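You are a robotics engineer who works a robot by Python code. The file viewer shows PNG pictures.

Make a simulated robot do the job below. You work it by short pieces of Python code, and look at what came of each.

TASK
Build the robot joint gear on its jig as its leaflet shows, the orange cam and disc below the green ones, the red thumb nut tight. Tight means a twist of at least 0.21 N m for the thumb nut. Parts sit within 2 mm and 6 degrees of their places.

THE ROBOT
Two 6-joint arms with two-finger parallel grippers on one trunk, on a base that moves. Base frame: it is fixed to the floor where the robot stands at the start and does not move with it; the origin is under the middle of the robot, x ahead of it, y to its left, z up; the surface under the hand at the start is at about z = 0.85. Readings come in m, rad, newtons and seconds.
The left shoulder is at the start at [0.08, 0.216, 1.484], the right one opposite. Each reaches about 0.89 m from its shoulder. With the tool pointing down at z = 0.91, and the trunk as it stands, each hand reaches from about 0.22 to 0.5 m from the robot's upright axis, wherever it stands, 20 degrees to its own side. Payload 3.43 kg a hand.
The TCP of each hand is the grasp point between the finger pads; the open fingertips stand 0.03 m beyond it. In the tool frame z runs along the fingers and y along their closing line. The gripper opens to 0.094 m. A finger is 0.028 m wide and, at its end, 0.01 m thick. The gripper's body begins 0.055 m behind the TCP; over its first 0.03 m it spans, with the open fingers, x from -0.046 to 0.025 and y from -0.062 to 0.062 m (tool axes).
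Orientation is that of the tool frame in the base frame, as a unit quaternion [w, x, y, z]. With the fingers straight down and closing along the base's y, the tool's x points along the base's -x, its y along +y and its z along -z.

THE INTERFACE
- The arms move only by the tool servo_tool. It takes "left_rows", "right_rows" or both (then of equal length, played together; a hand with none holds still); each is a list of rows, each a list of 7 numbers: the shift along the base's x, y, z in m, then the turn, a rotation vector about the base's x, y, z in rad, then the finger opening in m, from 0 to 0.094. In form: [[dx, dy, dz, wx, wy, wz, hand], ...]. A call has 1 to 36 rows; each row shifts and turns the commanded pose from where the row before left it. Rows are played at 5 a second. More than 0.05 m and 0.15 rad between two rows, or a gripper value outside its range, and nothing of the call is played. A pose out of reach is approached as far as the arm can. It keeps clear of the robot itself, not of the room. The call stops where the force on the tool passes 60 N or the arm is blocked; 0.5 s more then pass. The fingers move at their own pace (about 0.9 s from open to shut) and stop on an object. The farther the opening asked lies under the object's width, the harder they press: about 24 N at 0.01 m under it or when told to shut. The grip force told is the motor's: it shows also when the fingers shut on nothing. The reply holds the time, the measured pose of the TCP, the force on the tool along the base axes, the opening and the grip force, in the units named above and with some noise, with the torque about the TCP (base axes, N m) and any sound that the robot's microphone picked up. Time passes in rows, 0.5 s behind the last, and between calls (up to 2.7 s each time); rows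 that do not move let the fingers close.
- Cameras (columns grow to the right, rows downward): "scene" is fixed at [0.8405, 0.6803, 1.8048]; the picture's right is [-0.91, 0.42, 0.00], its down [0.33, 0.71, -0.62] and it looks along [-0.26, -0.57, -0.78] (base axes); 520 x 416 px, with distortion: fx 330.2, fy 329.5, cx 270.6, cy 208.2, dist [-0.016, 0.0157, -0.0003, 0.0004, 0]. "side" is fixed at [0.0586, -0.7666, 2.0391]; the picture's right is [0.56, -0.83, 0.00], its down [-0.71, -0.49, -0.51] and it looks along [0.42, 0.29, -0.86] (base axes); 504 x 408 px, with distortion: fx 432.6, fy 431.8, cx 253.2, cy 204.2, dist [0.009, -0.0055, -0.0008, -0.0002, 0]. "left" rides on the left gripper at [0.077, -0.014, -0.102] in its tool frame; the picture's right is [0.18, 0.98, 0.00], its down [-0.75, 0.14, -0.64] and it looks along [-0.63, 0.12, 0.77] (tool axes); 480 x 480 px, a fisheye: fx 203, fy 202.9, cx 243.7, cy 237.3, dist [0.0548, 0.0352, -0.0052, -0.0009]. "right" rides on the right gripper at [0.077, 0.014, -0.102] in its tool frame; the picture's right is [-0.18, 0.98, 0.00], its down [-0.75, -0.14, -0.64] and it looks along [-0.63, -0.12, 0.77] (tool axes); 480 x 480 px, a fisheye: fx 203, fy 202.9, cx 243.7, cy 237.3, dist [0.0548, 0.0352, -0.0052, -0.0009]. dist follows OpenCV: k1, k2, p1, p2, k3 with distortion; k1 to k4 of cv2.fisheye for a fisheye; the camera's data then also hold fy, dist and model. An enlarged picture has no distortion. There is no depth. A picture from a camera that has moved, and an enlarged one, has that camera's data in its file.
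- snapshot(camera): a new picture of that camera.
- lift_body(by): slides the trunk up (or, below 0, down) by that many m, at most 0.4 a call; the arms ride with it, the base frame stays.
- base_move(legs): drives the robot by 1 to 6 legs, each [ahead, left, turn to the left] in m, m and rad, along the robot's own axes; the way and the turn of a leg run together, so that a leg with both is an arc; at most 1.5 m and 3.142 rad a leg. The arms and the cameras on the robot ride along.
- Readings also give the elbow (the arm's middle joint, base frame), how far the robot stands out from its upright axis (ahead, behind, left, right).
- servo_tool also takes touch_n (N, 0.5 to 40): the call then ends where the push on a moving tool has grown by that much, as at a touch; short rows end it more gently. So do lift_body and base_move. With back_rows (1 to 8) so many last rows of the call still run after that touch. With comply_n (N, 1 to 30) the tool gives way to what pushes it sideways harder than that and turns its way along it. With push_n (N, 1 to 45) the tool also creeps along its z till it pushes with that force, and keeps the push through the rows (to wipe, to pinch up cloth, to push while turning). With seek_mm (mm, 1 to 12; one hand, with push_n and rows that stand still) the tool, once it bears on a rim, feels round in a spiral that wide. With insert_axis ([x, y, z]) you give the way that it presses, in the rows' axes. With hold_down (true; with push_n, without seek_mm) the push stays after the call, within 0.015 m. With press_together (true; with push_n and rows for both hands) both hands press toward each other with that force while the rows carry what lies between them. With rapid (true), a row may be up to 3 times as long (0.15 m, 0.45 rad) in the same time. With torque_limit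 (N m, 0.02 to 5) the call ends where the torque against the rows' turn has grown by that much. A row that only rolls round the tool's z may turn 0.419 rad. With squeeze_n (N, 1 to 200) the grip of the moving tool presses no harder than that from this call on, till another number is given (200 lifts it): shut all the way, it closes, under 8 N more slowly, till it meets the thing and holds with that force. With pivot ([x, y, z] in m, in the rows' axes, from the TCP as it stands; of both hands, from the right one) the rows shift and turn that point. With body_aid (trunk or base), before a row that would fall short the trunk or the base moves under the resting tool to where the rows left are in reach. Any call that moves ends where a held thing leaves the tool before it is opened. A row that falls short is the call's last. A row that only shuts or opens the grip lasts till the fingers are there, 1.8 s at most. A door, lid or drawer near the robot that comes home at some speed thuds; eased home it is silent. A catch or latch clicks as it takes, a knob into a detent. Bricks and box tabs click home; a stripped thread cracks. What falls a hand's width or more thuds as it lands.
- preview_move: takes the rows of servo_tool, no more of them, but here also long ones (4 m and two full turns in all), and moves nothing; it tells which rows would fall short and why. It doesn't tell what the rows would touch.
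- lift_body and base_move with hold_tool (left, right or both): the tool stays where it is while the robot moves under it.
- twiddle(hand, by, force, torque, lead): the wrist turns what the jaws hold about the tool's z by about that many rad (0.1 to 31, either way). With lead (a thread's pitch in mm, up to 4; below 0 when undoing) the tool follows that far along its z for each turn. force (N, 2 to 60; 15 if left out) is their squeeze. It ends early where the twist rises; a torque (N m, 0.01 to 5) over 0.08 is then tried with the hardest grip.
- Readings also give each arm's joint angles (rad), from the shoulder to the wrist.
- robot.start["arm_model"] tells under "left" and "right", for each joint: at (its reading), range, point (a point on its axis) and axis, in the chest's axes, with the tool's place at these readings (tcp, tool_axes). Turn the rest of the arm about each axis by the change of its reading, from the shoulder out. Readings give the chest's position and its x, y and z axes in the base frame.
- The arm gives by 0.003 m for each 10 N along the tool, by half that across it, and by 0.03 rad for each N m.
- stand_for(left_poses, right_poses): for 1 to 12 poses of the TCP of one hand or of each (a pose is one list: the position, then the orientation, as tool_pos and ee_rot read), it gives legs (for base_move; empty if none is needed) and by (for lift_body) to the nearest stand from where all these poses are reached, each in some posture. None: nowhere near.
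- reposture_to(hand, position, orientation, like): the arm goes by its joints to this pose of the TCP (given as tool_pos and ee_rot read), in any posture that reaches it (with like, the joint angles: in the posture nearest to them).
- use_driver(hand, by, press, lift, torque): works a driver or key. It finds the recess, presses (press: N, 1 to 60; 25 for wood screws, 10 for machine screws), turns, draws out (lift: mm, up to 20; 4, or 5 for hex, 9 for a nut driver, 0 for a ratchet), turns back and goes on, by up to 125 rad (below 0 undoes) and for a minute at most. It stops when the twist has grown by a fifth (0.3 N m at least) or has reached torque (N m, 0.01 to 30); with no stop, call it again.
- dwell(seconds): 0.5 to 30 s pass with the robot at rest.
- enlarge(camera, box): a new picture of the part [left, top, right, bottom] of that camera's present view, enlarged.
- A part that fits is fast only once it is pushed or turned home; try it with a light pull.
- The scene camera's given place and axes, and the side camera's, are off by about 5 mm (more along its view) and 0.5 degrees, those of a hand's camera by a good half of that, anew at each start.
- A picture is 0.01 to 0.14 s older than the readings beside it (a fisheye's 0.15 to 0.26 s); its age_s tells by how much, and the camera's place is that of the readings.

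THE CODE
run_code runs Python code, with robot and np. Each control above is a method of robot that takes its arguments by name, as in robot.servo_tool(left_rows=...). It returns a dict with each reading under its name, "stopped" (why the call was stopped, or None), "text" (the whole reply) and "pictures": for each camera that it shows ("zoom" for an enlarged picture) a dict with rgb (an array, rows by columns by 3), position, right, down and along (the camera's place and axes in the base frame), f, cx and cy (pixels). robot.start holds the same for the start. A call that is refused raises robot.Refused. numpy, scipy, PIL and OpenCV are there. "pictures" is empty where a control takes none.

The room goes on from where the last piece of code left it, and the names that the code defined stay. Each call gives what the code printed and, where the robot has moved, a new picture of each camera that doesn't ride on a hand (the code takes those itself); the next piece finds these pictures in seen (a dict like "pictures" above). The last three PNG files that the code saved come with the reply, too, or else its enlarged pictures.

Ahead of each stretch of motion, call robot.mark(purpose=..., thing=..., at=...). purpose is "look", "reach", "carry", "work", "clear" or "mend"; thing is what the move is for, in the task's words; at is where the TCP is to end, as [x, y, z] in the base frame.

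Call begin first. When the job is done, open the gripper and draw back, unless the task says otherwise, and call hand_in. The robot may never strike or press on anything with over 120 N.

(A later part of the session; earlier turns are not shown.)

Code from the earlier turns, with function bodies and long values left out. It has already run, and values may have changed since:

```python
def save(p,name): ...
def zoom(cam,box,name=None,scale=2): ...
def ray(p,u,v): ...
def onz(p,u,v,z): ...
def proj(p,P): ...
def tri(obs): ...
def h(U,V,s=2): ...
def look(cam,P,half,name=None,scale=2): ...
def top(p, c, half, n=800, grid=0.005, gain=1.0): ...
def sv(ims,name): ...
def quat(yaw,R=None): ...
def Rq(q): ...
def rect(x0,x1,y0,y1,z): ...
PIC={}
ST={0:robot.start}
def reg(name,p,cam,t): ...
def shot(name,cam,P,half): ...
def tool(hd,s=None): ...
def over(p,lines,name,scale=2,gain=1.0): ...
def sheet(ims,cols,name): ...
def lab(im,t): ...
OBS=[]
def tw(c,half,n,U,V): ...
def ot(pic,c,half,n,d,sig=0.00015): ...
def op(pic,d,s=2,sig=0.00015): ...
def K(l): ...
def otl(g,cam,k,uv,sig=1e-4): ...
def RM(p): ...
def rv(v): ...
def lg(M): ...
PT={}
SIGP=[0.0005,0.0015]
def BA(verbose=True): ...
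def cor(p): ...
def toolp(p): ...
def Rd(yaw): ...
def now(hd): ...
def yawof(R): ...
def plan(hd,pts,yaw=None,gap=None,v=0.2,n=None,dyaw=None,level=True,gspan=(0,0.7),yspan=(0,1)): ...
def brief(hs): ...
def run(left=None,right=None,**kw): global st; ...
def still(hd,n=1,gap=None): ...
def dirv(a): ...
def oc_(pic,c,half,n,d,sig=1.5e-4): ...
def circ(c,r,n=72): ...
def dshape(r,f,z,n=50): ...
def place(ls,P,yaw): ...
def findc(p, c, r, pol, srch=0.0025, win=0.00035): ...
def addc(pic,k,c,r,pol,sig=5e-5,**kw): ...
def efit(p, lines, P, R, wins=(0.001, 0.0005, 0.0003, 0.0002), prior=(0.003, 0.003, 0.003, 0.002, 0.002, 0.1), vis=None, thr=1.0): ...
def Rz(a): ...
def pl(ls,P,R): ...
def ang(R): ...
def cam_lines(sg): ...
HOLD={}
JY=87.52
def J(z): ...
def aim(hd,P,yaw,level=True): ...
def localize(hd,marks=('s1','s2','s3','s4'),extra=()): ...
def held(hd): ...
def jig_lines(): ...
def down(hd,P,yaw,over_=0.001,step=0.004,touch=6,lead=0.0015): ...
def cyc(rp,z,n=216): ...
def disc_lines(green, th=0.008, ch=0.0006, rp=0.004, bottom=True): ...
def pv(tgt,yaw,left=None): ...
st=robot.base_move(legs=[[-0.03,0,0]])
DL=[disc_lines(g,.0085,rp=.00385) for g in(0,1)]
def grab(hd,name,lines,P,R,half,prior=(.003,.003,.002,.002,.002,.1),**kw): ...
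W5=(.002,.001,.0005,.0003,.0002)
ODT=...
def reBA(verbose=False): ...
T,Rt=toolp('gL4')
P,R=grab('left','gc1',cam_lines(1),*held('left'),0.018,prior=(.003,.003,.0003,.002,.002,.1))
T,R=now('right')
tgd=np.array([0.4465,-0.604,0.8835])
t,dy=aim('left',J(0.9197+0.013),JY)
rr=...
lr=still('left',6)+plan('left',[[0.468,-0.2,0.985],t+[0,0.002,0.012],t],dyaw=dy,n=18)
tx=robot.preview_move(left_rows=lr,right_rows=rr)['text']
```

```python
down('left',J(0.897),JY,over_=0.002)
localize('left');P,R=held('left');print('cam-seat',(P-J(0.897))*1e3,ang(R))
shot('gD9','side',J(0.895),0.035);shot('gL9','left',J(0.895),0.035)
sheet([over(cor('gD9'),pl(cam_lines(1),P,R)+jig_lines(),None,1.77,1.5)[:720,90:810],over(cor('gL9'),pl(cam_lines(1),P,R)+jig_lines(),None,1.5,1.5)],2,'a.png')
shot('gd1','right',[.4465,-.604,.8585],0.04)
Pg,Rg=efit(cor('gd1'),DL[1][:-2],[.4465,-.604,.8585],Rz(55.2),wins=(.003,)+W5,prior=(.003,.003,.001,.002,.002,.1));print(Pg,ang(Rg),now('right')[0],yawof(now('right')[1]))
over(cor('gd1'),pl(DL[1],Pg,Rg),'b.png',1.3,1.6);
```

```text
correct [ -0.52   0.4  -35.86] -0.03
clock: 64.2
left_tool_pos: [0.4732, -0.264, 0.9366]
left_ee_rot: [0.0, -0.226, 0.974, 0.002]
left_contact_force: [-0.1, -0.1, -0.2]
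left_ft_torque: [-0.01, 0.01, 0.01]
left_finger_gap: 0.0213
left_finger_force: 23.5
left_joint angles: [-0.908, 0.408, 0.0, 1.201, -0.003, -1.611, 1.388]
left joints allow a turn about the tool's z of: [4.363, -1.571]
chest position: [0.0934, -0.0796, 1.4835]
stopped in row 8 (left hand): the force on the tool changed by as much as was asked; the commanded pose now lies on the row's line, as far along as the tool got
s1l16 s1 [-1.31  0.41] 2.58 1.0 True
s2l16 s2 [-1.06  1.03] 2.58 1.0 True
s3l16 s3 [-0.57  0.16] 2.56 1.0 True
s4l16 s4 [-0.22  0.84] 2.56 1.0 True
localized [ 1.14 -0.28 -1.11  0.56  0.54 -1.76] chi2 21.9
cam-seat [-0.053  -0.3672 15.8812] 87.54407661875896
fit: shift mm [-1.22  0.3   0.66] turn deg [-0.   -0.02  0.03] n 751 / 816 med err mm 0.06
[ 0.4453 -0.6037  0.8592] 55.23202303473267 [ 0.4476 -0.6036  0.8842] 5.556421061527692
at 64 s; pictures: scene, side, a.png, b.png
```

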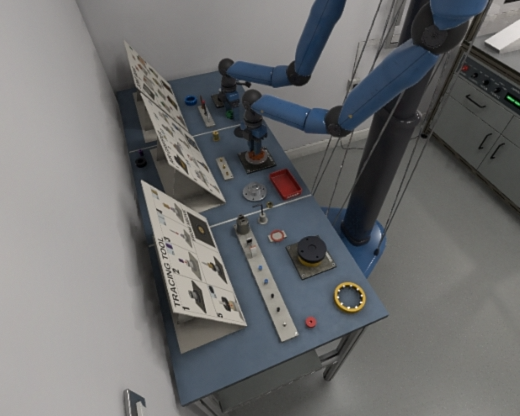

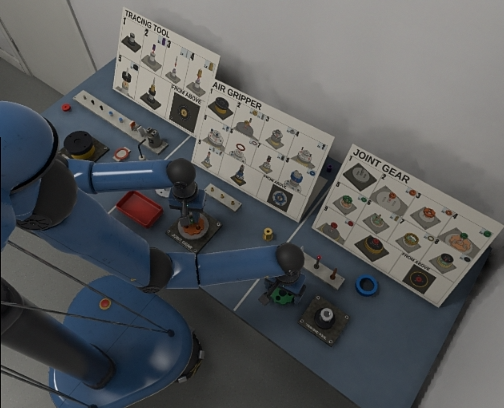

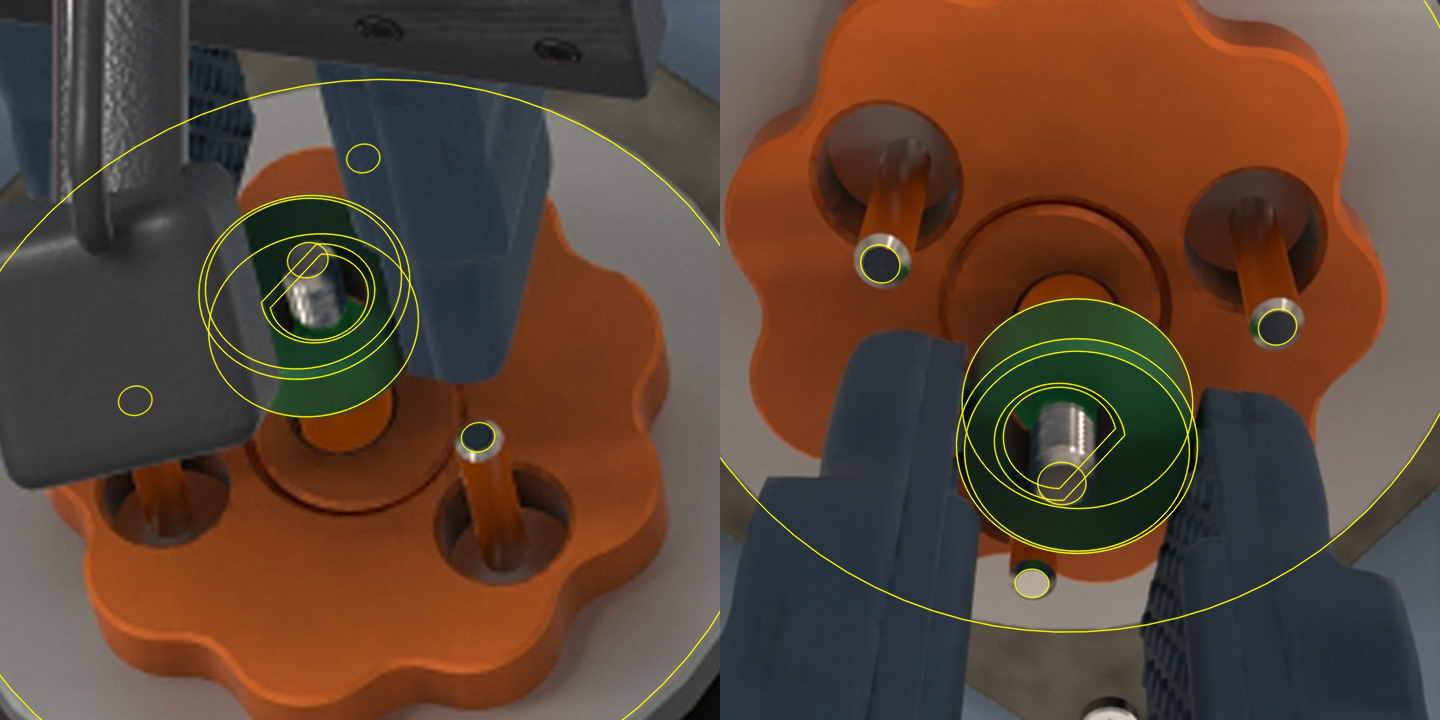

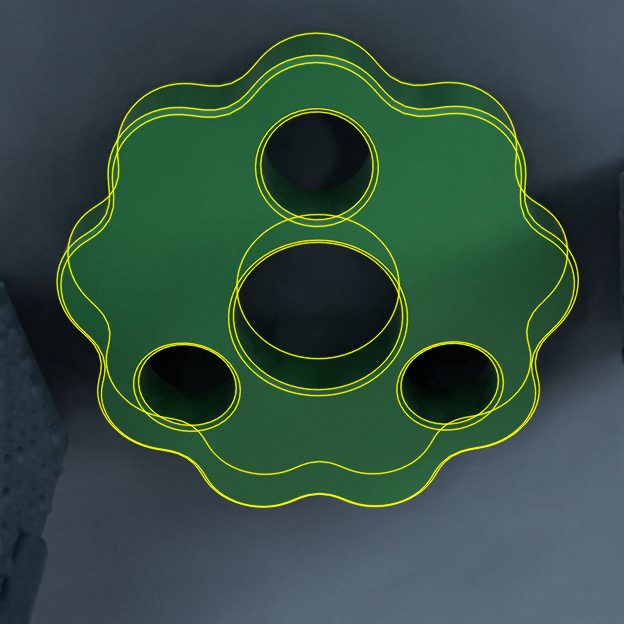

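```python
down('left',J(0.897)+[0,0.0001,0],JY,over_=0.002,step=0.003,touch=7,lead=0.0)
localize('left');P,R=held('left');print('cam-seat',(P-J(0.897))*1e3,ang(R))
shot('gD9','side',J(0.895),0.035);shot('gL9','left',J(0.895),0.035)
sheet([over(cor('gD9'),pl(cam_lines(1),P,R)+jig_lines(),None,1.77,1.5)[:720,90:810],over(cor('gL9'),pl(cam_lines(1),P,R)+jig_lines(),None,1.5,1.5)],2,'a.png')
```

```text
correct [  0.06   0.46 -15.88] -0.02
clock: 66.4
left_tool_pos: [0.4733, -0.2637, 0.9223]
left_ee_rot: [0.0, -0.226, 0.974, 0.001]
left_contact_force: [-1.0, -2.7, 0.6]
left_ft_torque: [-0.1, 0.02, 0.02]
left_finger_gap: 0.0213
left_finger_force: 23.6
left_joint angles: [-0.906, 0.412, 0.0, 1.152, -0.002, -1.564, 1.386]
left joints allow a turn about the tool's z of: [4.363, -1.571]
chest position: [0.093, -0.0801, 1.4835]
stopped in row 7 (left hand): the force on the tool changed by as much as was asked; the commanded pose now lies on the row's line, as far along as the tool got
s1l17 s1 [-0.88  0.37] 2.59 1.0 True
s2l17 s2 [-0.57  0.92] 2.58 1.0 True
s3l17 s3 [-0.24  0.06] 2.56 1.0 True
s4l17 s4 [0.21 0.67] 2.55 0.8 True
localized [ 0.71 -0.19 -0.92  0.61  0.89 -2.34] chi2 16.2
cam-seat [-0.1255  0.0949  1.8903] 87.52958114525906
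at 66 s; pictures: scene, side, a.png
```

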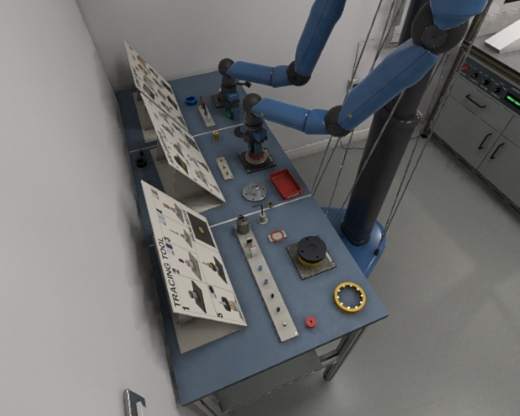

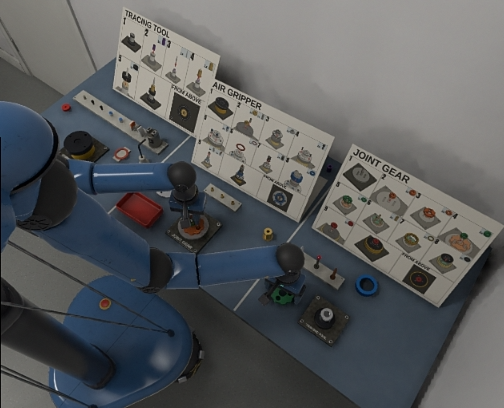

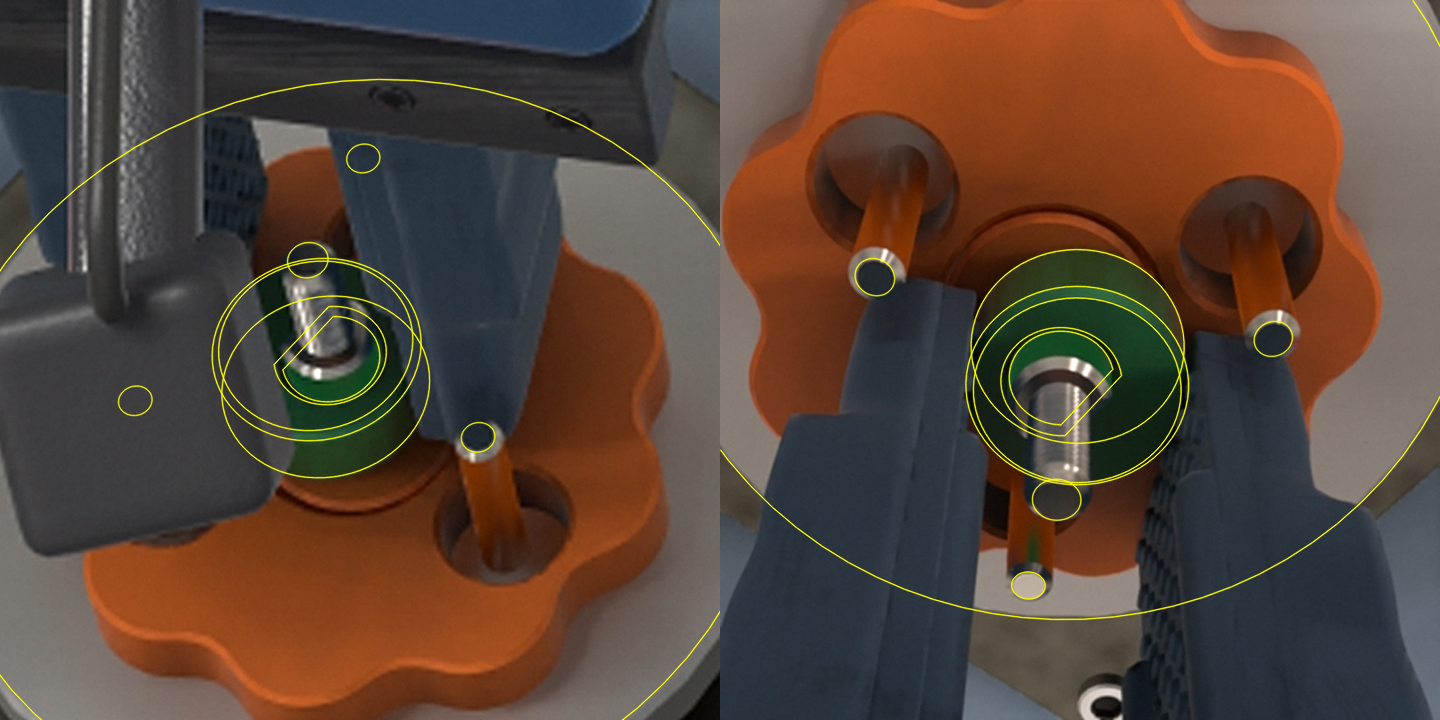

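```python
T,_=now('right');TL,_=now('left')
robot.mark(purpose='reach',thing='green disc',at=[float(Pg[0]),float(Pg[1]),0.882])
run(still('left',4,0.029),plan('right',[[Pg[0],Pg[1],Pg[2]+0.0228]],dyaw=-0.3,gap=0.075,n=2,level=False)+still('right',2,0.0))
Pg,Rg=grab('right','gd2',DL[1][:-2],Pg,Rg,0.04,wins=W5)
if 0.063<st['right_finger_gap']<0.069:
    GDT=J(0.897)+0.002*dirv(JY)
    t,dy=aim('right',GDT+[0,0,0.02],JY-60)
    RP=np.mean([PT['k%d'%i] for i in range(10)],0);print(RP)
    tr=np.array([RP[0],RP[1],0.905])
    T,_=now('right');TL,_=now('left')
    lr=plan('left',[TL+[0,0,0.025],TL+[0,0.001,0.04],[0.465,-0.2,0.98],[0.45,0.3,0.97],tr+[0,-0.003,0.015],tr],20,0.094,n=24,gspan=(0.3,0.7),yspan=(0.3,0.9))
    rr=still('right',7)+plan('right',[T+[0,0.003,0.035],[0.452,-0.53,0.96],[0.464,-0.3,0.972],t+[0,0,0.018],t],dyaw=dy,n=17,yspan=(0.15,0.85))
    tx=robot.preview_move(left_rows=lr,right_rows=rr)['text'];print(tx)
    if tx.startswith('every'):
        robot.mark(purpose='carry',thing='green disc',at=(t-[0,0,0.02]).tolist())
        run(lr,rr)
        localize('right')
        P,R=grab('right','gd3',DL[1][:-2],*held('right'),0.04);print('disc-seat',(P-GDT)*1e3,ang(R),R[:,2])
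        shot('gdS3','scene',J(0.905),0.045)
        sheet([over(cor('gdS3'),pl(DL[1],P,R)+jig_lines(),None,1.73,1.5)[:720,90:810],over(cor('gd3'),pl(DL[1],P,R)+jig_lines(),None,1.5,1.5)],2,'a.png')
```

```text
clock: 67.9
left_tool_pos: [0.4736, -0.2634, 0.9208]
left_ee_rot: [0.0, -0.226, 0.974, 0.0]
left_contact_force: [-0.1, -0.4, 0.5]
left_mean force: [0.07, 0.16, 0.2]
left_ft_torque: [0.02, -0.01, -0.01]
left_finger_gap: 0.0293
left_finger_force: 0.1
left_joint angles: [-0.906, 0.41, 0.0, 1.154, -0.002, -1.564, 1.384]
right_tool_pos: [0.4449, -0.6035, 0.8814]
right_ee_rot: [0.0, -0.045, 0.999, 0.001]
right_contact_force: [-0.5, 0.6, 1.7]
right_mean force: [-0.14, 0.36, 0.87]
right_ft_torque: [-0.03, 0.0, 0.03]
right_finger_gap: 0.065
right_finger_force: 23.8
right_joint angles: [0.808, 0.173, 0.0, 1.367, 0.002, -1.541, -0.923]
left joints allow a turn about the tool's z of: [4.363, -1.571]
right joints allow a turn about the tool's z of: [3.84, -2.094]
chest position: [0.0931, -0.0794, 1.4835]
fit: shift mm [-0.86 -1.15 -1.13] turn deg [-0.01  0.07 -0.24] n 748 / 816 med err mm 0.066
in tool [ 0.7839 -0.8847 23.1145] 130.16727078836558 [-0.0004  0.0023 -1.    ]
[0.4515 0.4038 0.8673]
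every row is in reach
clock: 73.1
left_tool_pos: [0.4538, 0.4039, 0.9061]
left_ee_rot: [0.002, -0.177, 0.984, 0.0]
left_contact_force: [-0.4, -0.9, 0.1]
left_ft_torque: [-0.02, 0.02, 0.01]
left_finger_gap: 0.0937
left_finger_force: 0.1
left_joint angles: [0.794, 0.084, 0.0, 1.555, 0.0, -1.637, -0.417]
right_tool_pos: [0.4682, -0.2674, 0.9408]
right_ee_rot: [0.001, 0.192, 0.981, 0.001]
right_contact_force: [0.0, 0.5, 0.3]
right_ft_torque: [-0.03, 0.0, 0.0]
right_finger_gap: 0.065
right_finger_force: 23.6
right_joint angles: [-0.122, -0.148, 0.0, 1.916, 0.0, -1.766, 0.487]
left joints allow a turn about the tool's z of: [2.443, -3.316]
right joints allow a turn about the tool's z of: [2.443, -3.491]
chest position: [0.0933, -0.0793, 1.4836]
s1r18 s1 [ 0.48 -0.34] 2.56 1.0 True
s2r18 s2 [ 0.28 -0.71] 2.56 1.0 True
s3r18 s3 [ 0.5  -1.21] 2.62 0.39 False
s4r18 s4 [-0.01 -0.44] 2.54 0.6 False
localized [-0.36  0.55  0.51 -0.05  0.59  1.22] chi2 6.5
fit: shift mm [ 0.11 -0.04 -0.09] turn deg [-0.    0.08  0.03] n 746 / 816 med err mm 0.072
in tool [ 0.6696 -0.881  23.2036] 130.1408163191048 [-0.0017  0.003  -1.    ]
disc-seat [ 0.5559  0.4515 20.6096] 27.632414107742445 [0.0016 0.0005 1.    ]
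at 73 s; pictures: scene, side, a.png
```

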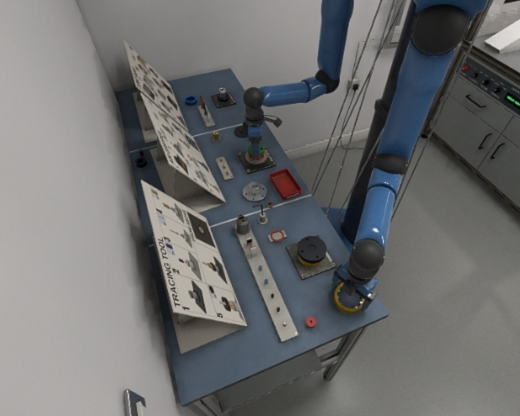

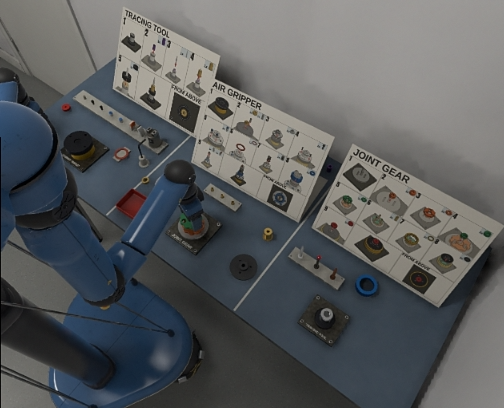

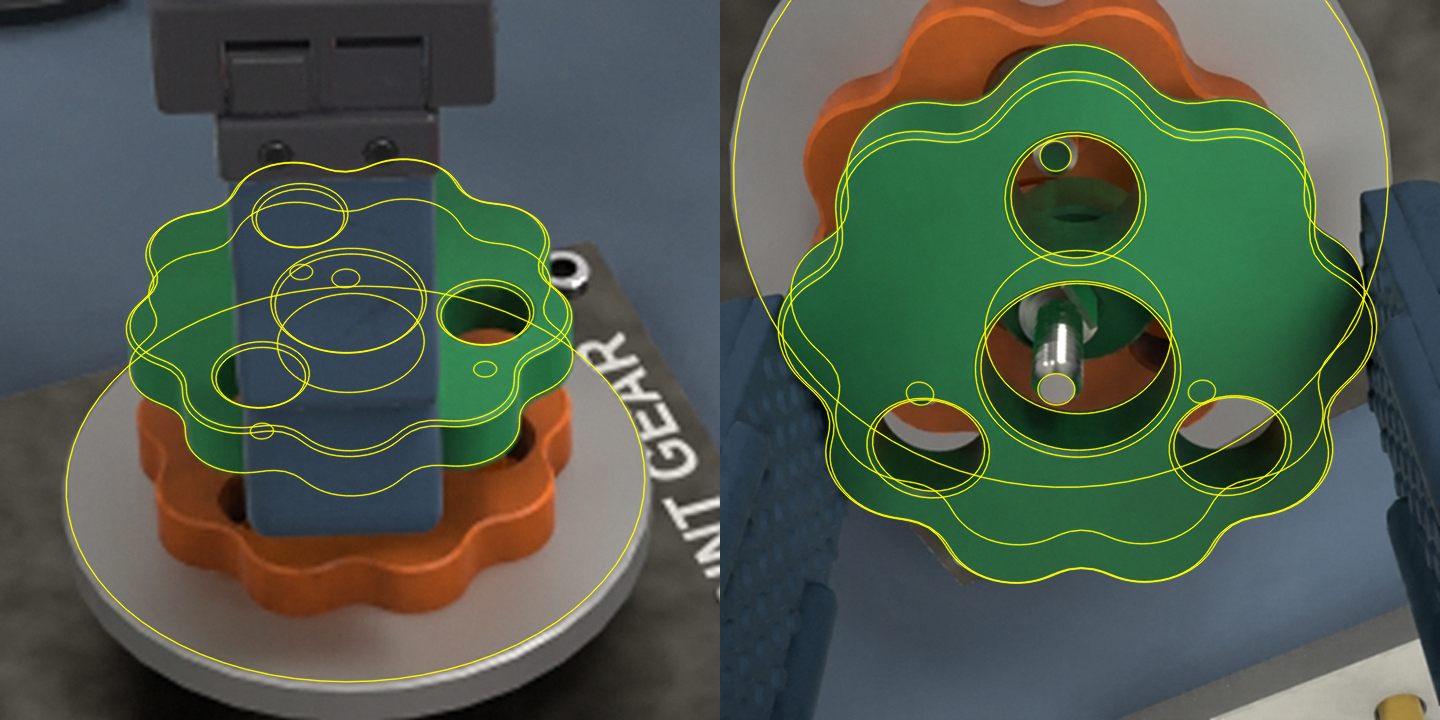

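```python
down('right',GDT,JY-60,over_=0.002)
localize('right',('s1','s2','s3'))
P,R=grab('right','gd4',DL[1][:-2],*held('right'),0.04);print('disc-seat',(P-GDT)*1e3,ang(R),R[:,2])
shot('gdS4','scene',J(0.89),0.045)
sheet([over(cor('gdS4'),jig_lines(),None,1.73,1.5)[:720,90:810],over(cor('gd4'),jig_lines(),None,1.5,1.8)],2,'a.png')
```

```text
correct [ -0.55  -0.45 -20.61] -0.11
clock: 75.3
right_tool_pos: [0.4682, -0.2683, 0.922]
right_ee_rot: [0.001, 0.192, 0.981, 0.001]
right_contact_force: [0.0, -0.1, 1.8]
right_ft_torque: [0.02, 0.02, -0.04]
right_finger_gap: 0.065
right_finger_force: 23.9
right_joint angles: [-0.122, -0.15, 0.0, 1.857, 0.0, -1.705, 0.485]
right joints allow a turn about the tool's z of: [2.443, -3.491]
chest position: [0.0932, -0.0793, 1.4835]
stopped in row 7 (right hand): the force on the tool changed by as much as was asked; the commanded pose now lies on the row's line, as far along as the tool got
s1r19 s1 [ 0.23 -0.8 ] 2.58 1.0 True
s2r19 s2 [ 0.11 -0.19] 2.59 1.0 True
s3r19 s3 [ 0.92 -0.65] 2.56 0.99 True
localized [-0.13  0.14 -0.86 -0.46  0.33  1.35] chi2 7.0
fit: shift mm [-0.05  0.02  0.19] turn deg [-0.02 -0.04 -0.04] n 778 / 816 med err mm 0.088
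in tool [ 0.7207 -0.8814 23.0091] 130.17747692308117 [-0.0009  0.003  -1.    ]
disc-seat [0.6159 0.2665 0.7953] 27.587619673807886 [-0.0005 -0.0002  1.    ]
at 75 s; pictures: scene, side, a.png
```

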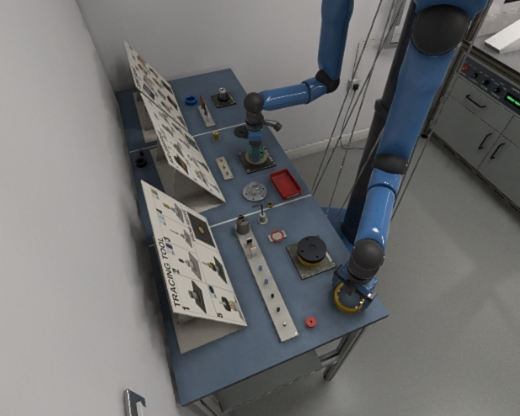

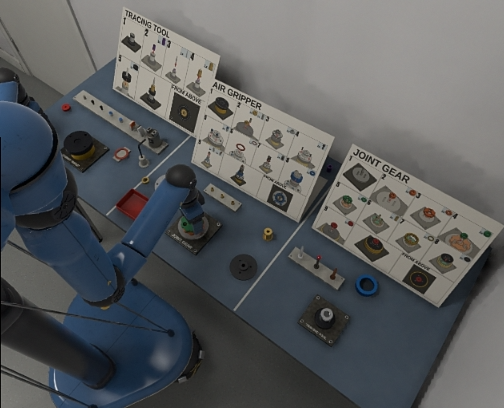

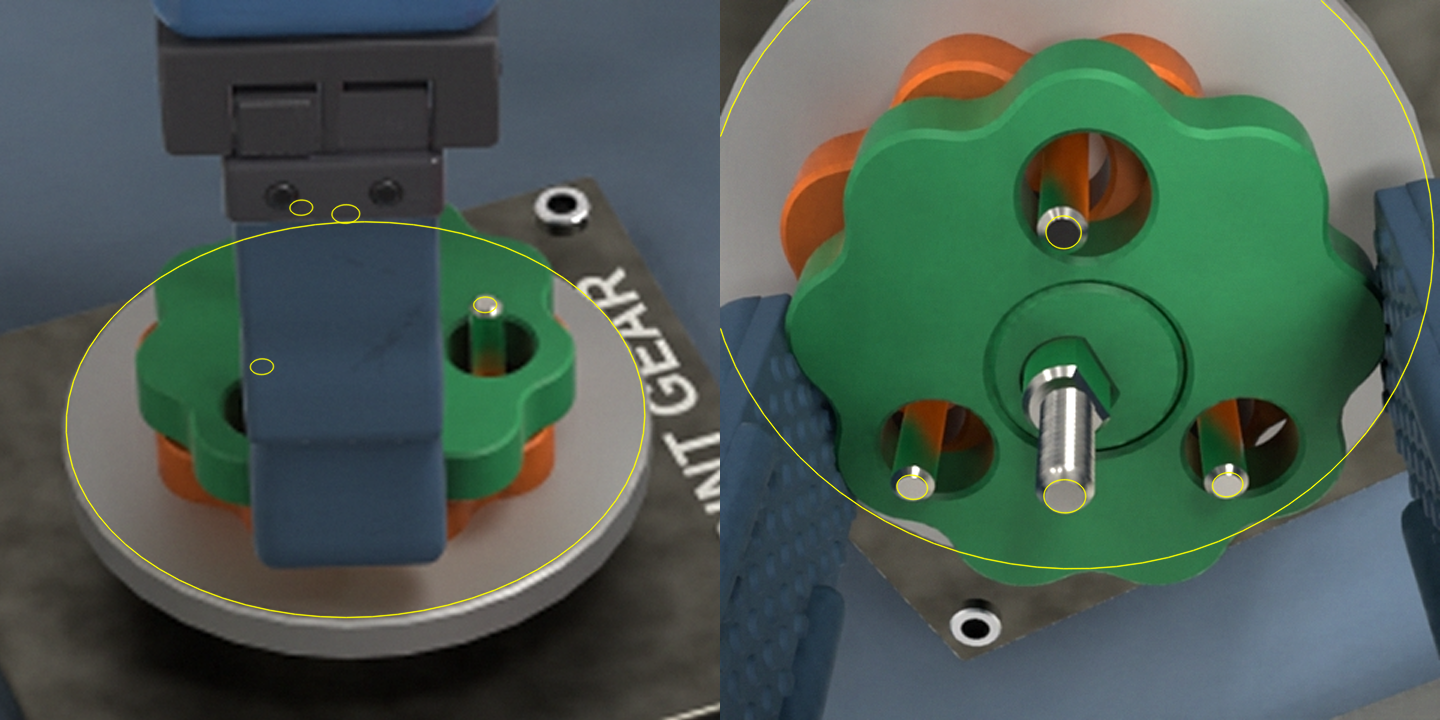

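```python
T,R=now('right')
robot.mark(purpose='clear',thing='green disc',at=(T+[0,0,0.04]).tolist())
run(right=still('right',1,0.076))
ts=PT['sl1']+[0,0,0.036]
robot.mark(purpose='reach',thing='first sleeve',at=(PT['sl1']+[0,0,0.0245]).tolist())
run(right=plan('right',[T+[0,0,0.022],T+[0.002,0,0.038],[0.53,-0.255,0.96],ts+[-0.006,-0.001,0.018],ts],-32.5,0.022,n=13,gspan=(0.35,0.9),yspan=(0.3,0.9)))
localize('right')
def sl_lines(Ln=.019):return [circ([0,0,0],.0039,40),circ([0,0,-.0006],.0045,40),circ([0,0,-.0006],.00268,40),circ([0,0,-Ln+.0006],.0045,40)]
def find_sleeve(k,name):
    shot(name,'right',PT[k]-[0,0,0.003],0.016);p=cor(name)
    P,r,q=findc(p,PT[k]-[0,0,0.0006],0.00268,1,srch=0.004);P[2]+=0.0006
    print(k,(P-PT[k])*1e3,r,q,'tool',now('right')[0]);return P,over(p,pl(sl_lines(),P,np.eye(3)),None,1.5,1.4)
Ps,im=find_sleeve('sl1','s1a');sv(im,'a.png')
```

```text
clock: 75.8
right_tool_pos: [0.4683, -0.2683, 0.9217]
right_ee_rot: [0.001, 0.192, 0.981, 0.0]
right_contact_force: [0.7, 0.0, -0.9]
right_mean force: [0.02, 0.0, 0.26]
right_ft_torque: [0.0, -0.02, -0.01]
right_finger_gap: 0.0762
right_finger_force: 0.0
right_joint angles: [-0.122, -0.15, 0.0, 1.855, 0.0, -1.705, 0.485]
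right joints allow a turn about the tool's z of: [2.443, -3.491]
chest position: [0.0933, -0.0793, 1.4835]
clock: 78.7
right_tool_pos: [0.6085, -0.2342, 0.9076]
right_ee_rot: [-0.002, 0.281, 0.96, -0.003]
right_contact_force: [-0.2, -1.3, 0.1]
right_ft_torque: [-0.01, 0.02, -0.04]
right_finger_gap: 0.0227
right_finger_force: 0.0
right_joint angles: [-0.166, 0.258, 0.0, 1.335, -0.003, -1.6, 0.714]
right joints allow a turn about the tool's z of: [2.269, -3.665]
chest position: [0.0936, -0.0793, 1.4835]
s1r20 s1 [2.41 2.74] 2.62 0.31 False
s2r20 s2 [2.08 1.49] 2.0 0.61 False
s3r20 s3 [1.59 1.94] 2.51 1.0 True
s4r20 s4 [1.5  0.08] 2.53 1.0 True
localized [-0.97  0.46  1.93  2.74  0.61  0.13] chi2 39.2
sl1 [-0.5487  0.583   0.    ] 0.002760906166114165 0.6888888888888889 tool [ 0.6073 -0.2334  0.9099]
at 79 s; pictures: scene, side, a.png
```

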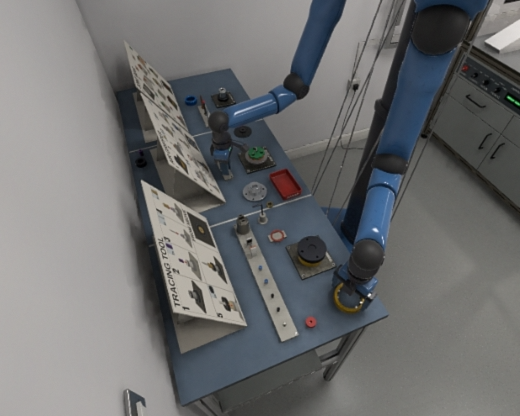

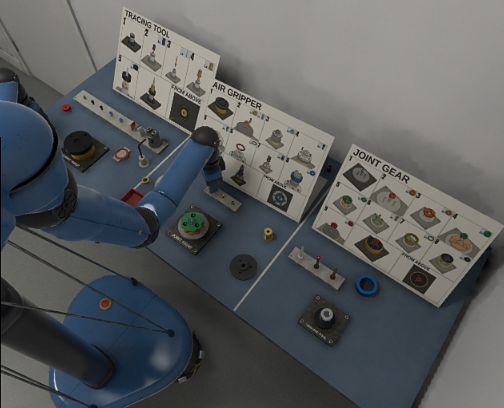

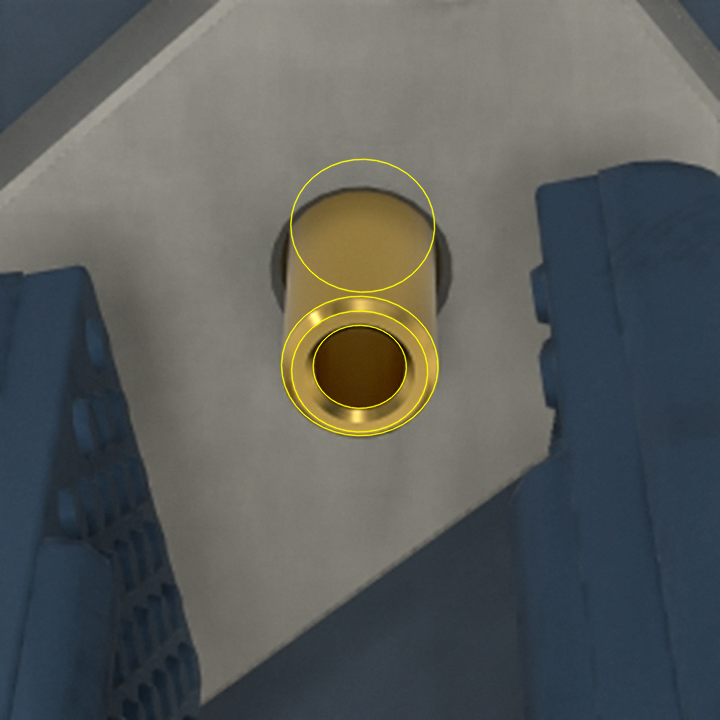

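```python
def take_sleeve(Ps,dz,name):
    T,_=now('right')
    run(right=plan('right',[[Ps[0],Ps[1],T[2]+dz]],gap=0.017,n=3,level=False)+still('right',2,0.0))
    localize('right',('s3','s4'))
    shot(name,'right',Ps-[0,0,0.003],0.016);p=cor(name)
    P,r,q=findc(p,Ps-[0,0,0.0006],0.00268,1,srch=0.003);P[2]+=0.0006;T,Rt=toolp(name)
    HOLD['right']=(Rt.T@(P-T),Rt.T@Rz(yawof(Rt)));print('sleeve',P,r,q,'in tool',HOLD['right'][0]*1e3)
    return over(p,pl(sl_lines(),P,np.eye(3)),None,1.25,1.6)
def sleeve_views(pin,name='a.png'):
    P,R=held('right');print('sleeve top-pin',(P-PT[pin])*1e3,'bottom',(P-0.019*R[:,2]-PT[pin])*1e3)
    ls=pl(sl_lines(),P,R)+jig_lines();c=(P+PT[pin])/2-[0,0,0.003]
    shot('t1','right',c,0.018);shot('t2','scene',c,0.02);shot('t3','side',c,0.02)
    sheet([over(cor('t1'),ls,None,1.25,1.6)[:,50:550],over(cor('t2'),ls,None,1.45,1.5)[:600,125:625],over(cor('t3'),ls,None,1.48,1.6)[:600,125:625]],3,name)
im=take_sleeve(Ps,-0.0107,'s1b');sv(im,'b.png')
def carry_sleeve(pin,yaw,nm):
    t,dy=aim('right',PT[pin]+[0,0,0.024],yaw);T,_=now('right')
    robot.mark(purpose='carry',thing=nm,at=(t-[0,0,0.023]).tolist())
    run(right=plan('right',[T+[0,0,0.016],T+[-0.002,0,0.035],(T+t)/2*[1,1,0]+[0,0,0.975],t+[0.004,0,0.018],t],dyaw=dy,n=13,yspan=(0.25,0.9))+still('right'))
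    localize('right');sleeve_views(pin)
if 0.006<st['right_finger_gap']<0.0095: carry_sleeve('pA',-32.5,'first sleeve')
```

```text
clock: 80.3
right_tool_pos: [0.608, -0.2355, 0.8974]
right_ee_rot: [-0.002, 0.281, 0.96, -0.003]
right_contact_force: [0.0, 0.1, -0.3]
right_mean force: [-0.17, 0.02, -0.1]
right_ft_torque: [-0.01, -0.03, -0.01]
right_finger_gap: 0.008
right_finger_force: 24.2
right_joint angles: [-0.166, 0.26, 0.0, 1.3, -0.003, -1.567, 0.714]
right joints allow a turn about the tool's z of: [2.269, -3.665]
chest position: [0.0915, -0.0804, 1.4831]
s3r21 s3 [ 1.15 -0.64] 2.55 1.0 True
s4r21 s4 [ 1.09 -0.86] 2.57 1.0 True
localized [-1.01  0.83  0.19  0.27  0.4   0.68] chi2 11.8
sleeve [ 0.607  -0.2338  0.8722] 0.0027915396529410606 0.4777777777777778 in tool [-0.1666 -0.2724 25.075 ]
clock: 83.3
right_tool_pos: [0.4477, -0.2583, 0.9526]
right_ee_rot: [0.001, 0.281, 0.96, 0.003]
right_contact_force: [0.5, 0.3, -1.3]
right_ft_torque: [-0.01, 0.02, -0.01]
right_finger_gap: 0.008
right_finger_force: 24.0
right_joint angles: [-0.155, -0.195, 0.0, 1.998, 0.005, -1.798, 0.703]
right joints allow a turn about the tool's z of: [2.269, -3.665]
chest position: [0.0913, -0.0806, 1.4831]
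s1r22 s1 [-0.32  1.2 ] 2.52 0.99 True
s2r22 s2 [-0.45 -0.03] 2.54 1.0 True
s3r22 s3 [-2.53 -1.89] 2.58 0.34 False
s4r22 s4 [-1.62  0.14] 2.52 0.99 True
localized [ 0.18  0.06  1.97  0.2  -0.45  0.59] chi2 27.3
sleeve top-pin [ 0.2707 -0.3417 25.2676] bottom [ 0.4791 -0.177   6.2694]
at 83 s; pictures: scene, side, b.png, a.png
```

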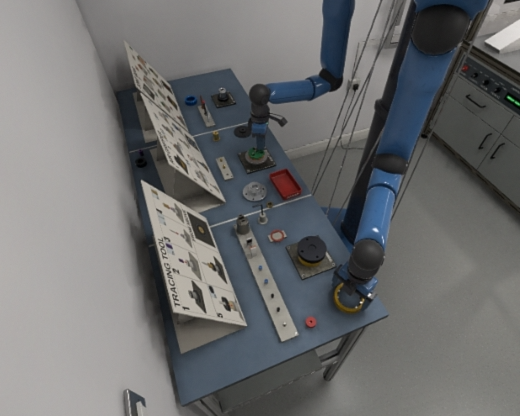

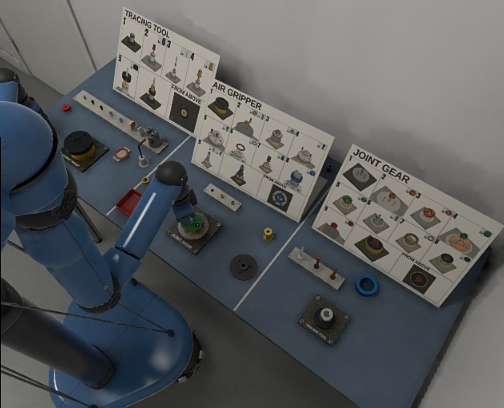

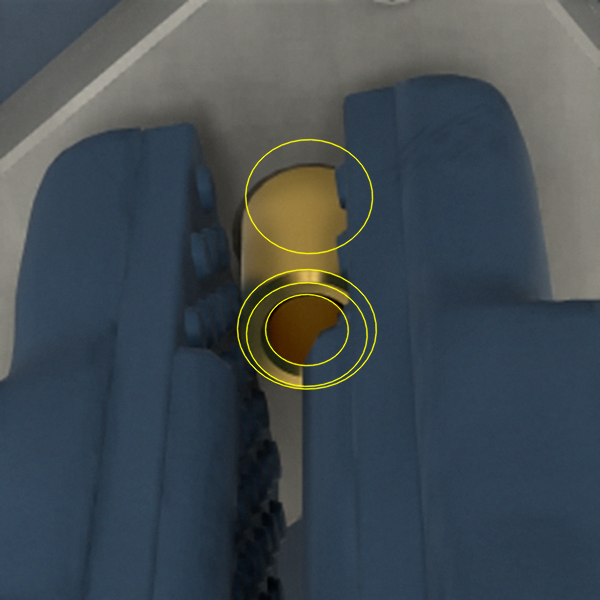

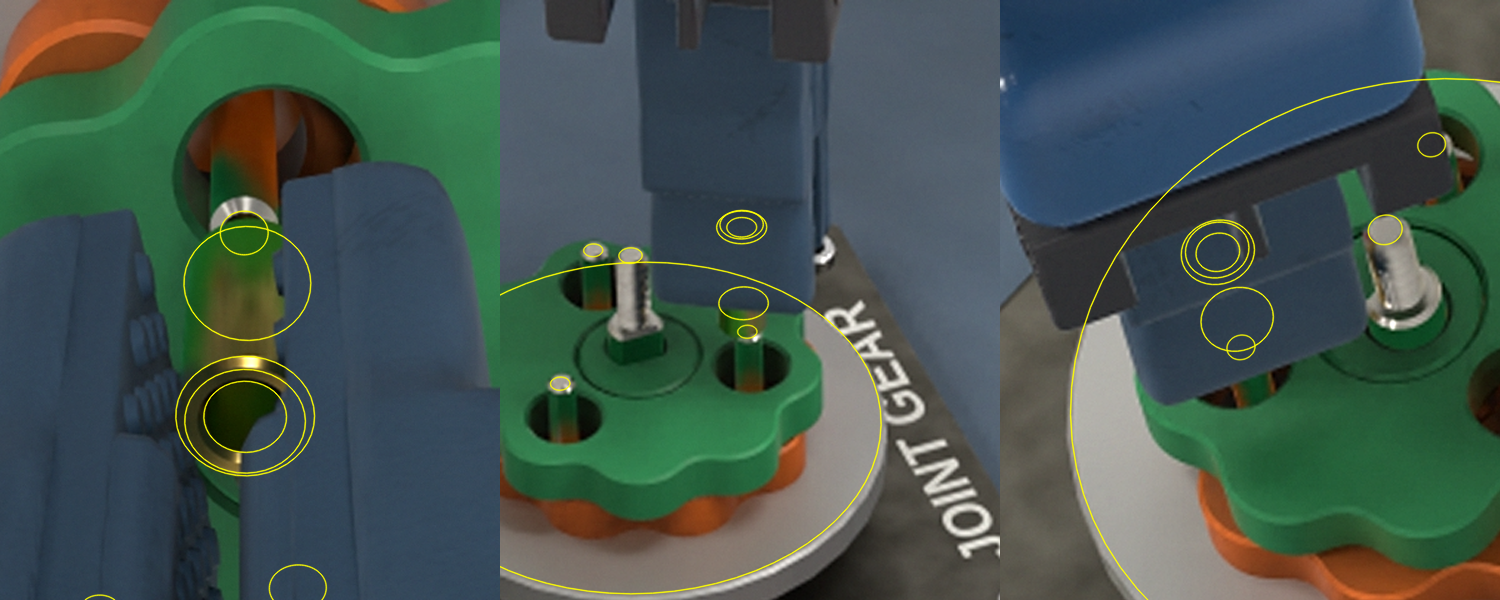

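```python
def settle():
    global st
    st=robot.dwell(seconds=0.5);ST[st['clock']]=st
print([PIC[k]['age_s'] for k in('t1','t2','t3')])
settle();brief(['right']);localize('right')
def sl_lines(Ln=.021):return [circ([0,0,0],.0039,40),circ([0,0,-.0006],.0045,40),circ([0,0,-.0006],.00268,40),circ([0,0,-Ln+.0006],.0045,40)]
def sleeve_views(pin,name='a.png'):
    P,R=held('right');print('sleeve top-pin',(P-PT[pin])*1e3,'bottom',(P-0.021*R[:,2]-PT[pin])*1e3)
    T,Rt=now('right');g=st['right_finger_gap']/2
    ls=pl(sl_lines(),P,R)+jig_lines()[:4];c=P-[0,0,0.012];fl=pl([rect(-.014,.014,s*g,s*(g+.01),.0294) for s in(1,-1)],T,Rt)
    shot('t1','right',c,0.014);shot('t2','scene',c-[0,0,.006],0.014);shot('t3','side',c-[0,0,.006],0.014)
    sheet([over(cor('t1'),ls,None,1.25,1.6)[:,50:550],over(cor('t2'),ls+fl,None,1.45,1.5)[:600,125:625],over(cor('t3'),ls+fl,None,1.48,1.6)[:600,125:625]],3,name)
sleeve_views('pA')
```

```text
[0.215, 0.03, 0.027]
clock: 83.8
right_tool_pos: [0.4477, -0.2584, 0.9526]
right_ee_rot: [0.001, 0.281, 0.96, 0.003]
right_contact_force: [0.4, 0.3, 0.4]
right_mean force: [-0.02, 0.18, -0.09]
right_ft_torque: [0.0, 0.0, -0.01]
right_finger_gap: 0.008
right_finger_force: 23.9
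right_joint angles: [-0.155, -0.197, 0.0, 1.998, 0.005, -1.798, 0.703]
chest position: [0.0914, -0.0805, 1.4831]
s1r23 s1 [-0.07 -0.52] 2.55 0.99 True
s2r23 s2 [-0.15 -0.45] 2.57 1.0 True
s3r23 s3 [-2.2  -2.08] 2.51 0.3 False
s4r23 s4 [ 0.01 -0.34] 2.56 1.0 True
localized [ 0.14  0.38 -0.2   0.    0.21  0.61] chi2 2.0
sleeve top-pin [ 0.2653 -0.061  23.1472] bottom [0.487  0.1332 2.1493]
at 84 s; pictures: scene, side, a.png
```

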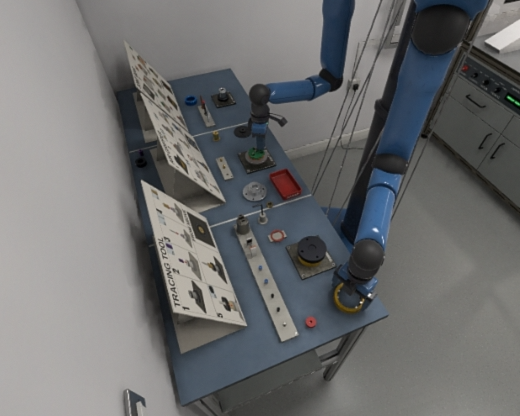

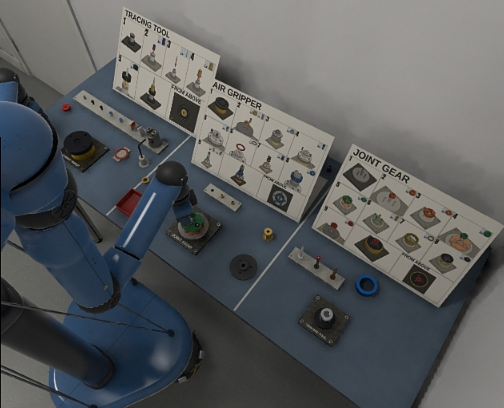

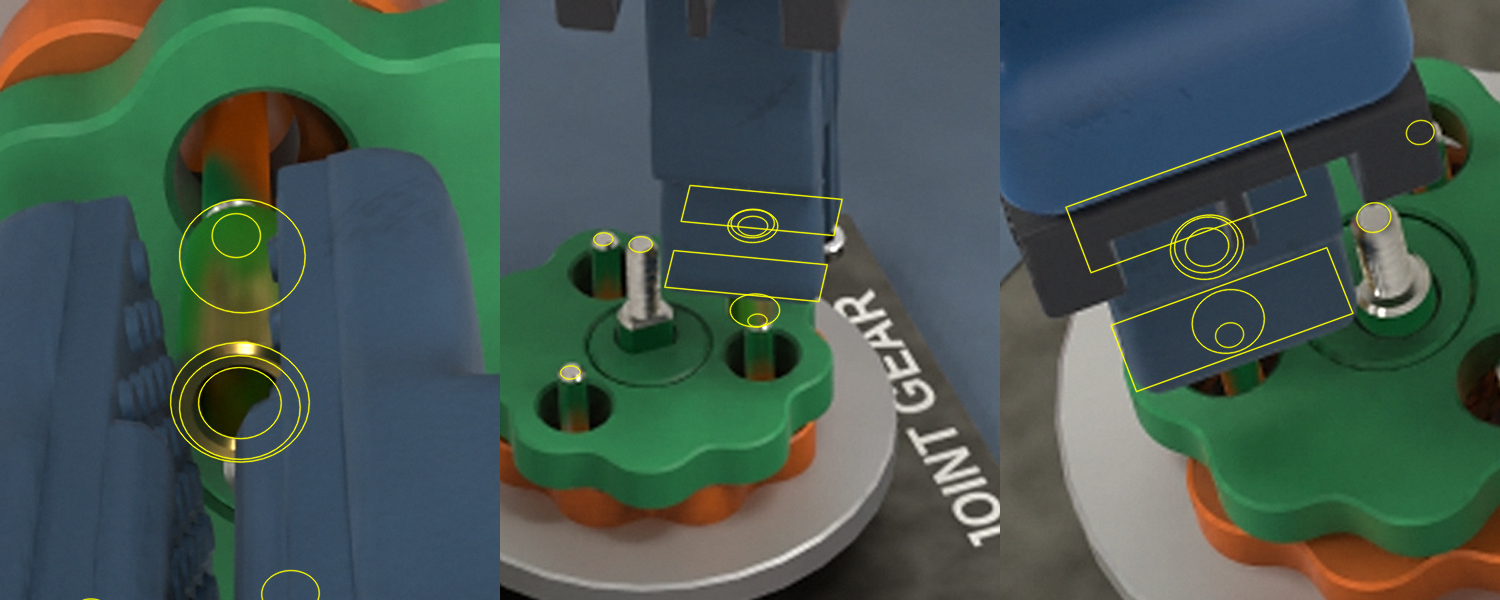

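```python
def sl_lines(Ln=.0203):return [circ([0,0,0],.0039,40),circ([0,0,-.0006],.0045,40),circ([0,0,-.0006],.00268,40),circ([0,0,-Ln+.0006],.0045,40)]
def insert_sleeve(pin,off=(0,0)):
    P,R=held('right');tgt=PT[pin]+0.012*R[:,2]*[1,1,0]+[off[0],off[1],0];tgt[2]=0.929-HOLD['right'][0][2]
    down('right',tgt,None,over_=0.0,step=0.003,touch=6,lead=0.0);print('z short mm',(now('right')[0][2]-0.929)*1e3)
insert_sleeve('pA',(-0.00025,0.0001))
over(cor(shot('t1','right',PT['pA'],0.022)),[],'a.png',1.5,1.6);
```

```text
correct [ -0.64   0.05 -23.27] 0
clock: 85.9
right_tool_pos: [0.4472, -0.2593, 0.9301]
right_ee_rot: [0.003, 0.281, 0.96, 0.004]
right_contact_force: [3.5, 1.6, 1.4]
right_ft_torque: [0.04, -0.06, 0.0]
right_finger_gap: 0.008
right_finger_force: 24.6
right_joint angles: [-0.154, -0.208, 0.0, 1.937, 0.005, -1.721, 0.703]
right joints allow a turn about the tool's z of: [2.269, -3.665]
chest position: [0.0918, -0.0801, 1.4832]
z short mm 1.2380863399881203
at 86 s; pictures: scene, side, a.png
```

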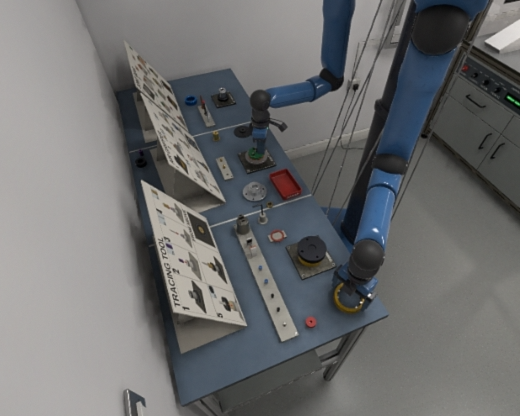

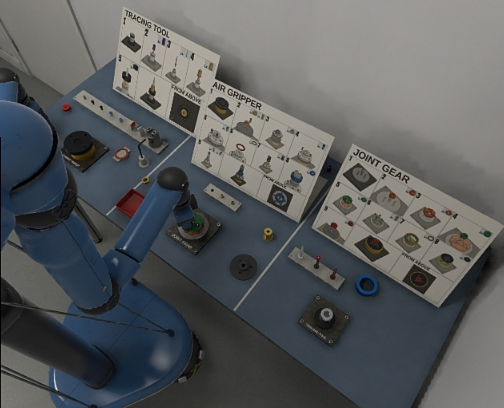

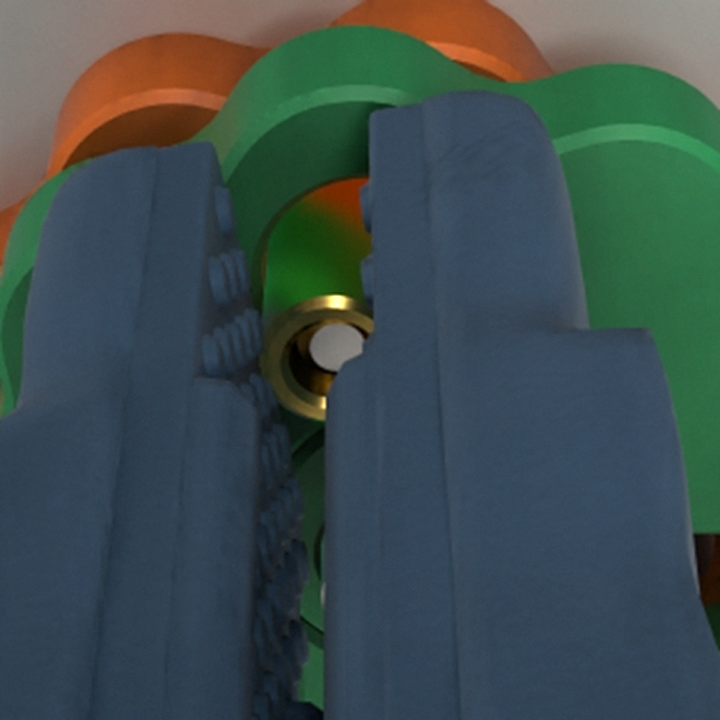

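```python
def release_sleeve(nm,pin):
    T,R=now('right');robot.mark(purpose='clear',thing=nm,at=(T+[0,0,0.03]).tolist())
    run(right=still('right',2,0.016))
    return over(cor(shot('t1','right',PT[pin]-[0,0,.004],0.02)),[circ([*PT[pin][:2],0.8991],.0039)],None,1.5,1.6)
def goto_sleeve(k,yaw,nm):
    T,R=now('right');ts=PT[k]+[0,0,0.036]
    robot.mark(purpose='reach',thing=nm,at=(PT[k]+[0,0,0.0245]).tolist())
    run(right=plan('right',[T+[0,0,0.018],T+[0.001,0,0.031],(T+ts)/2*[1,1,0]+[0,0,0.966],ts+[-0.006,0,0.02],ts],yaw,0.02,n=18,gspan=(0.35,0.9),yspan=(0.27,0.95)))
    settle();localize('right',('s3','s4'))
im0=release_sleeve('first sleeve','pA')
goto_sleeve('sl2',27.5,'second sleeve')
Ps,im=find_sleeve('sl2','s2a');sv([im0,im],'a.png')
```

```text
clock: 86.8
right_tool_pos: [0.4463, -0.2589, 0.9303]
right_ee_rot: [0.003, 0.279, 0.96, 0.0]
right_contact_force: [-0.5, -1.0, 4.2]
right_mean force: [0.61, 0.56, 3.54]
right_ft_torque: [-0.07, 0.07, -0.05]
right_finger_gap: 0.0161
right_finger_force: 0.0
right_joint angles: [-0.159, -0.208, 0.0, 1.937, -0.002, -1.723, 0.702]
right joints allow a turn about the tool's z of: [2.269, -3.665]
chest position: [0.0912, -0.0802, 1.4831]
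clock: 90.8
right_tool_pos: [0.6076, -0.2748, 0.9067]
right_ee_rot: [-0.004, -0.236, 0.972, -0.001]
right_contact_force: [-0.2, 0.6, 0.4]
right_ft_torque: [-0.01, 0.0, 0.0]
right_finger_gap: 0.019
right_finger_force: 0.1
right_joint angles: [-0.073, 0.243, 0.0, 1.353, -0.002, -1.602, -0.426]
right joints allow a turn about the tool's z of: [3.316, -2.443]
chest position: [0.0916, -0.0806, 1.4831]
s3r24 s3 [ 0.57 -0.08] 2.57 1.0 True
s4r24 s4 [0.51 0.06] 2.57 1.0 True
localized [-0.55  0.01 -0.17  0.03  0.13  0.38] chi2 2.3
sl2 [-0.2353  0.1937  0.    ] 0.0027728220215655734 0.6888888888888889 tool [ 0.6063 -0.2752  0.9065]
at 91 s; pictures: scene, side, a.png
```

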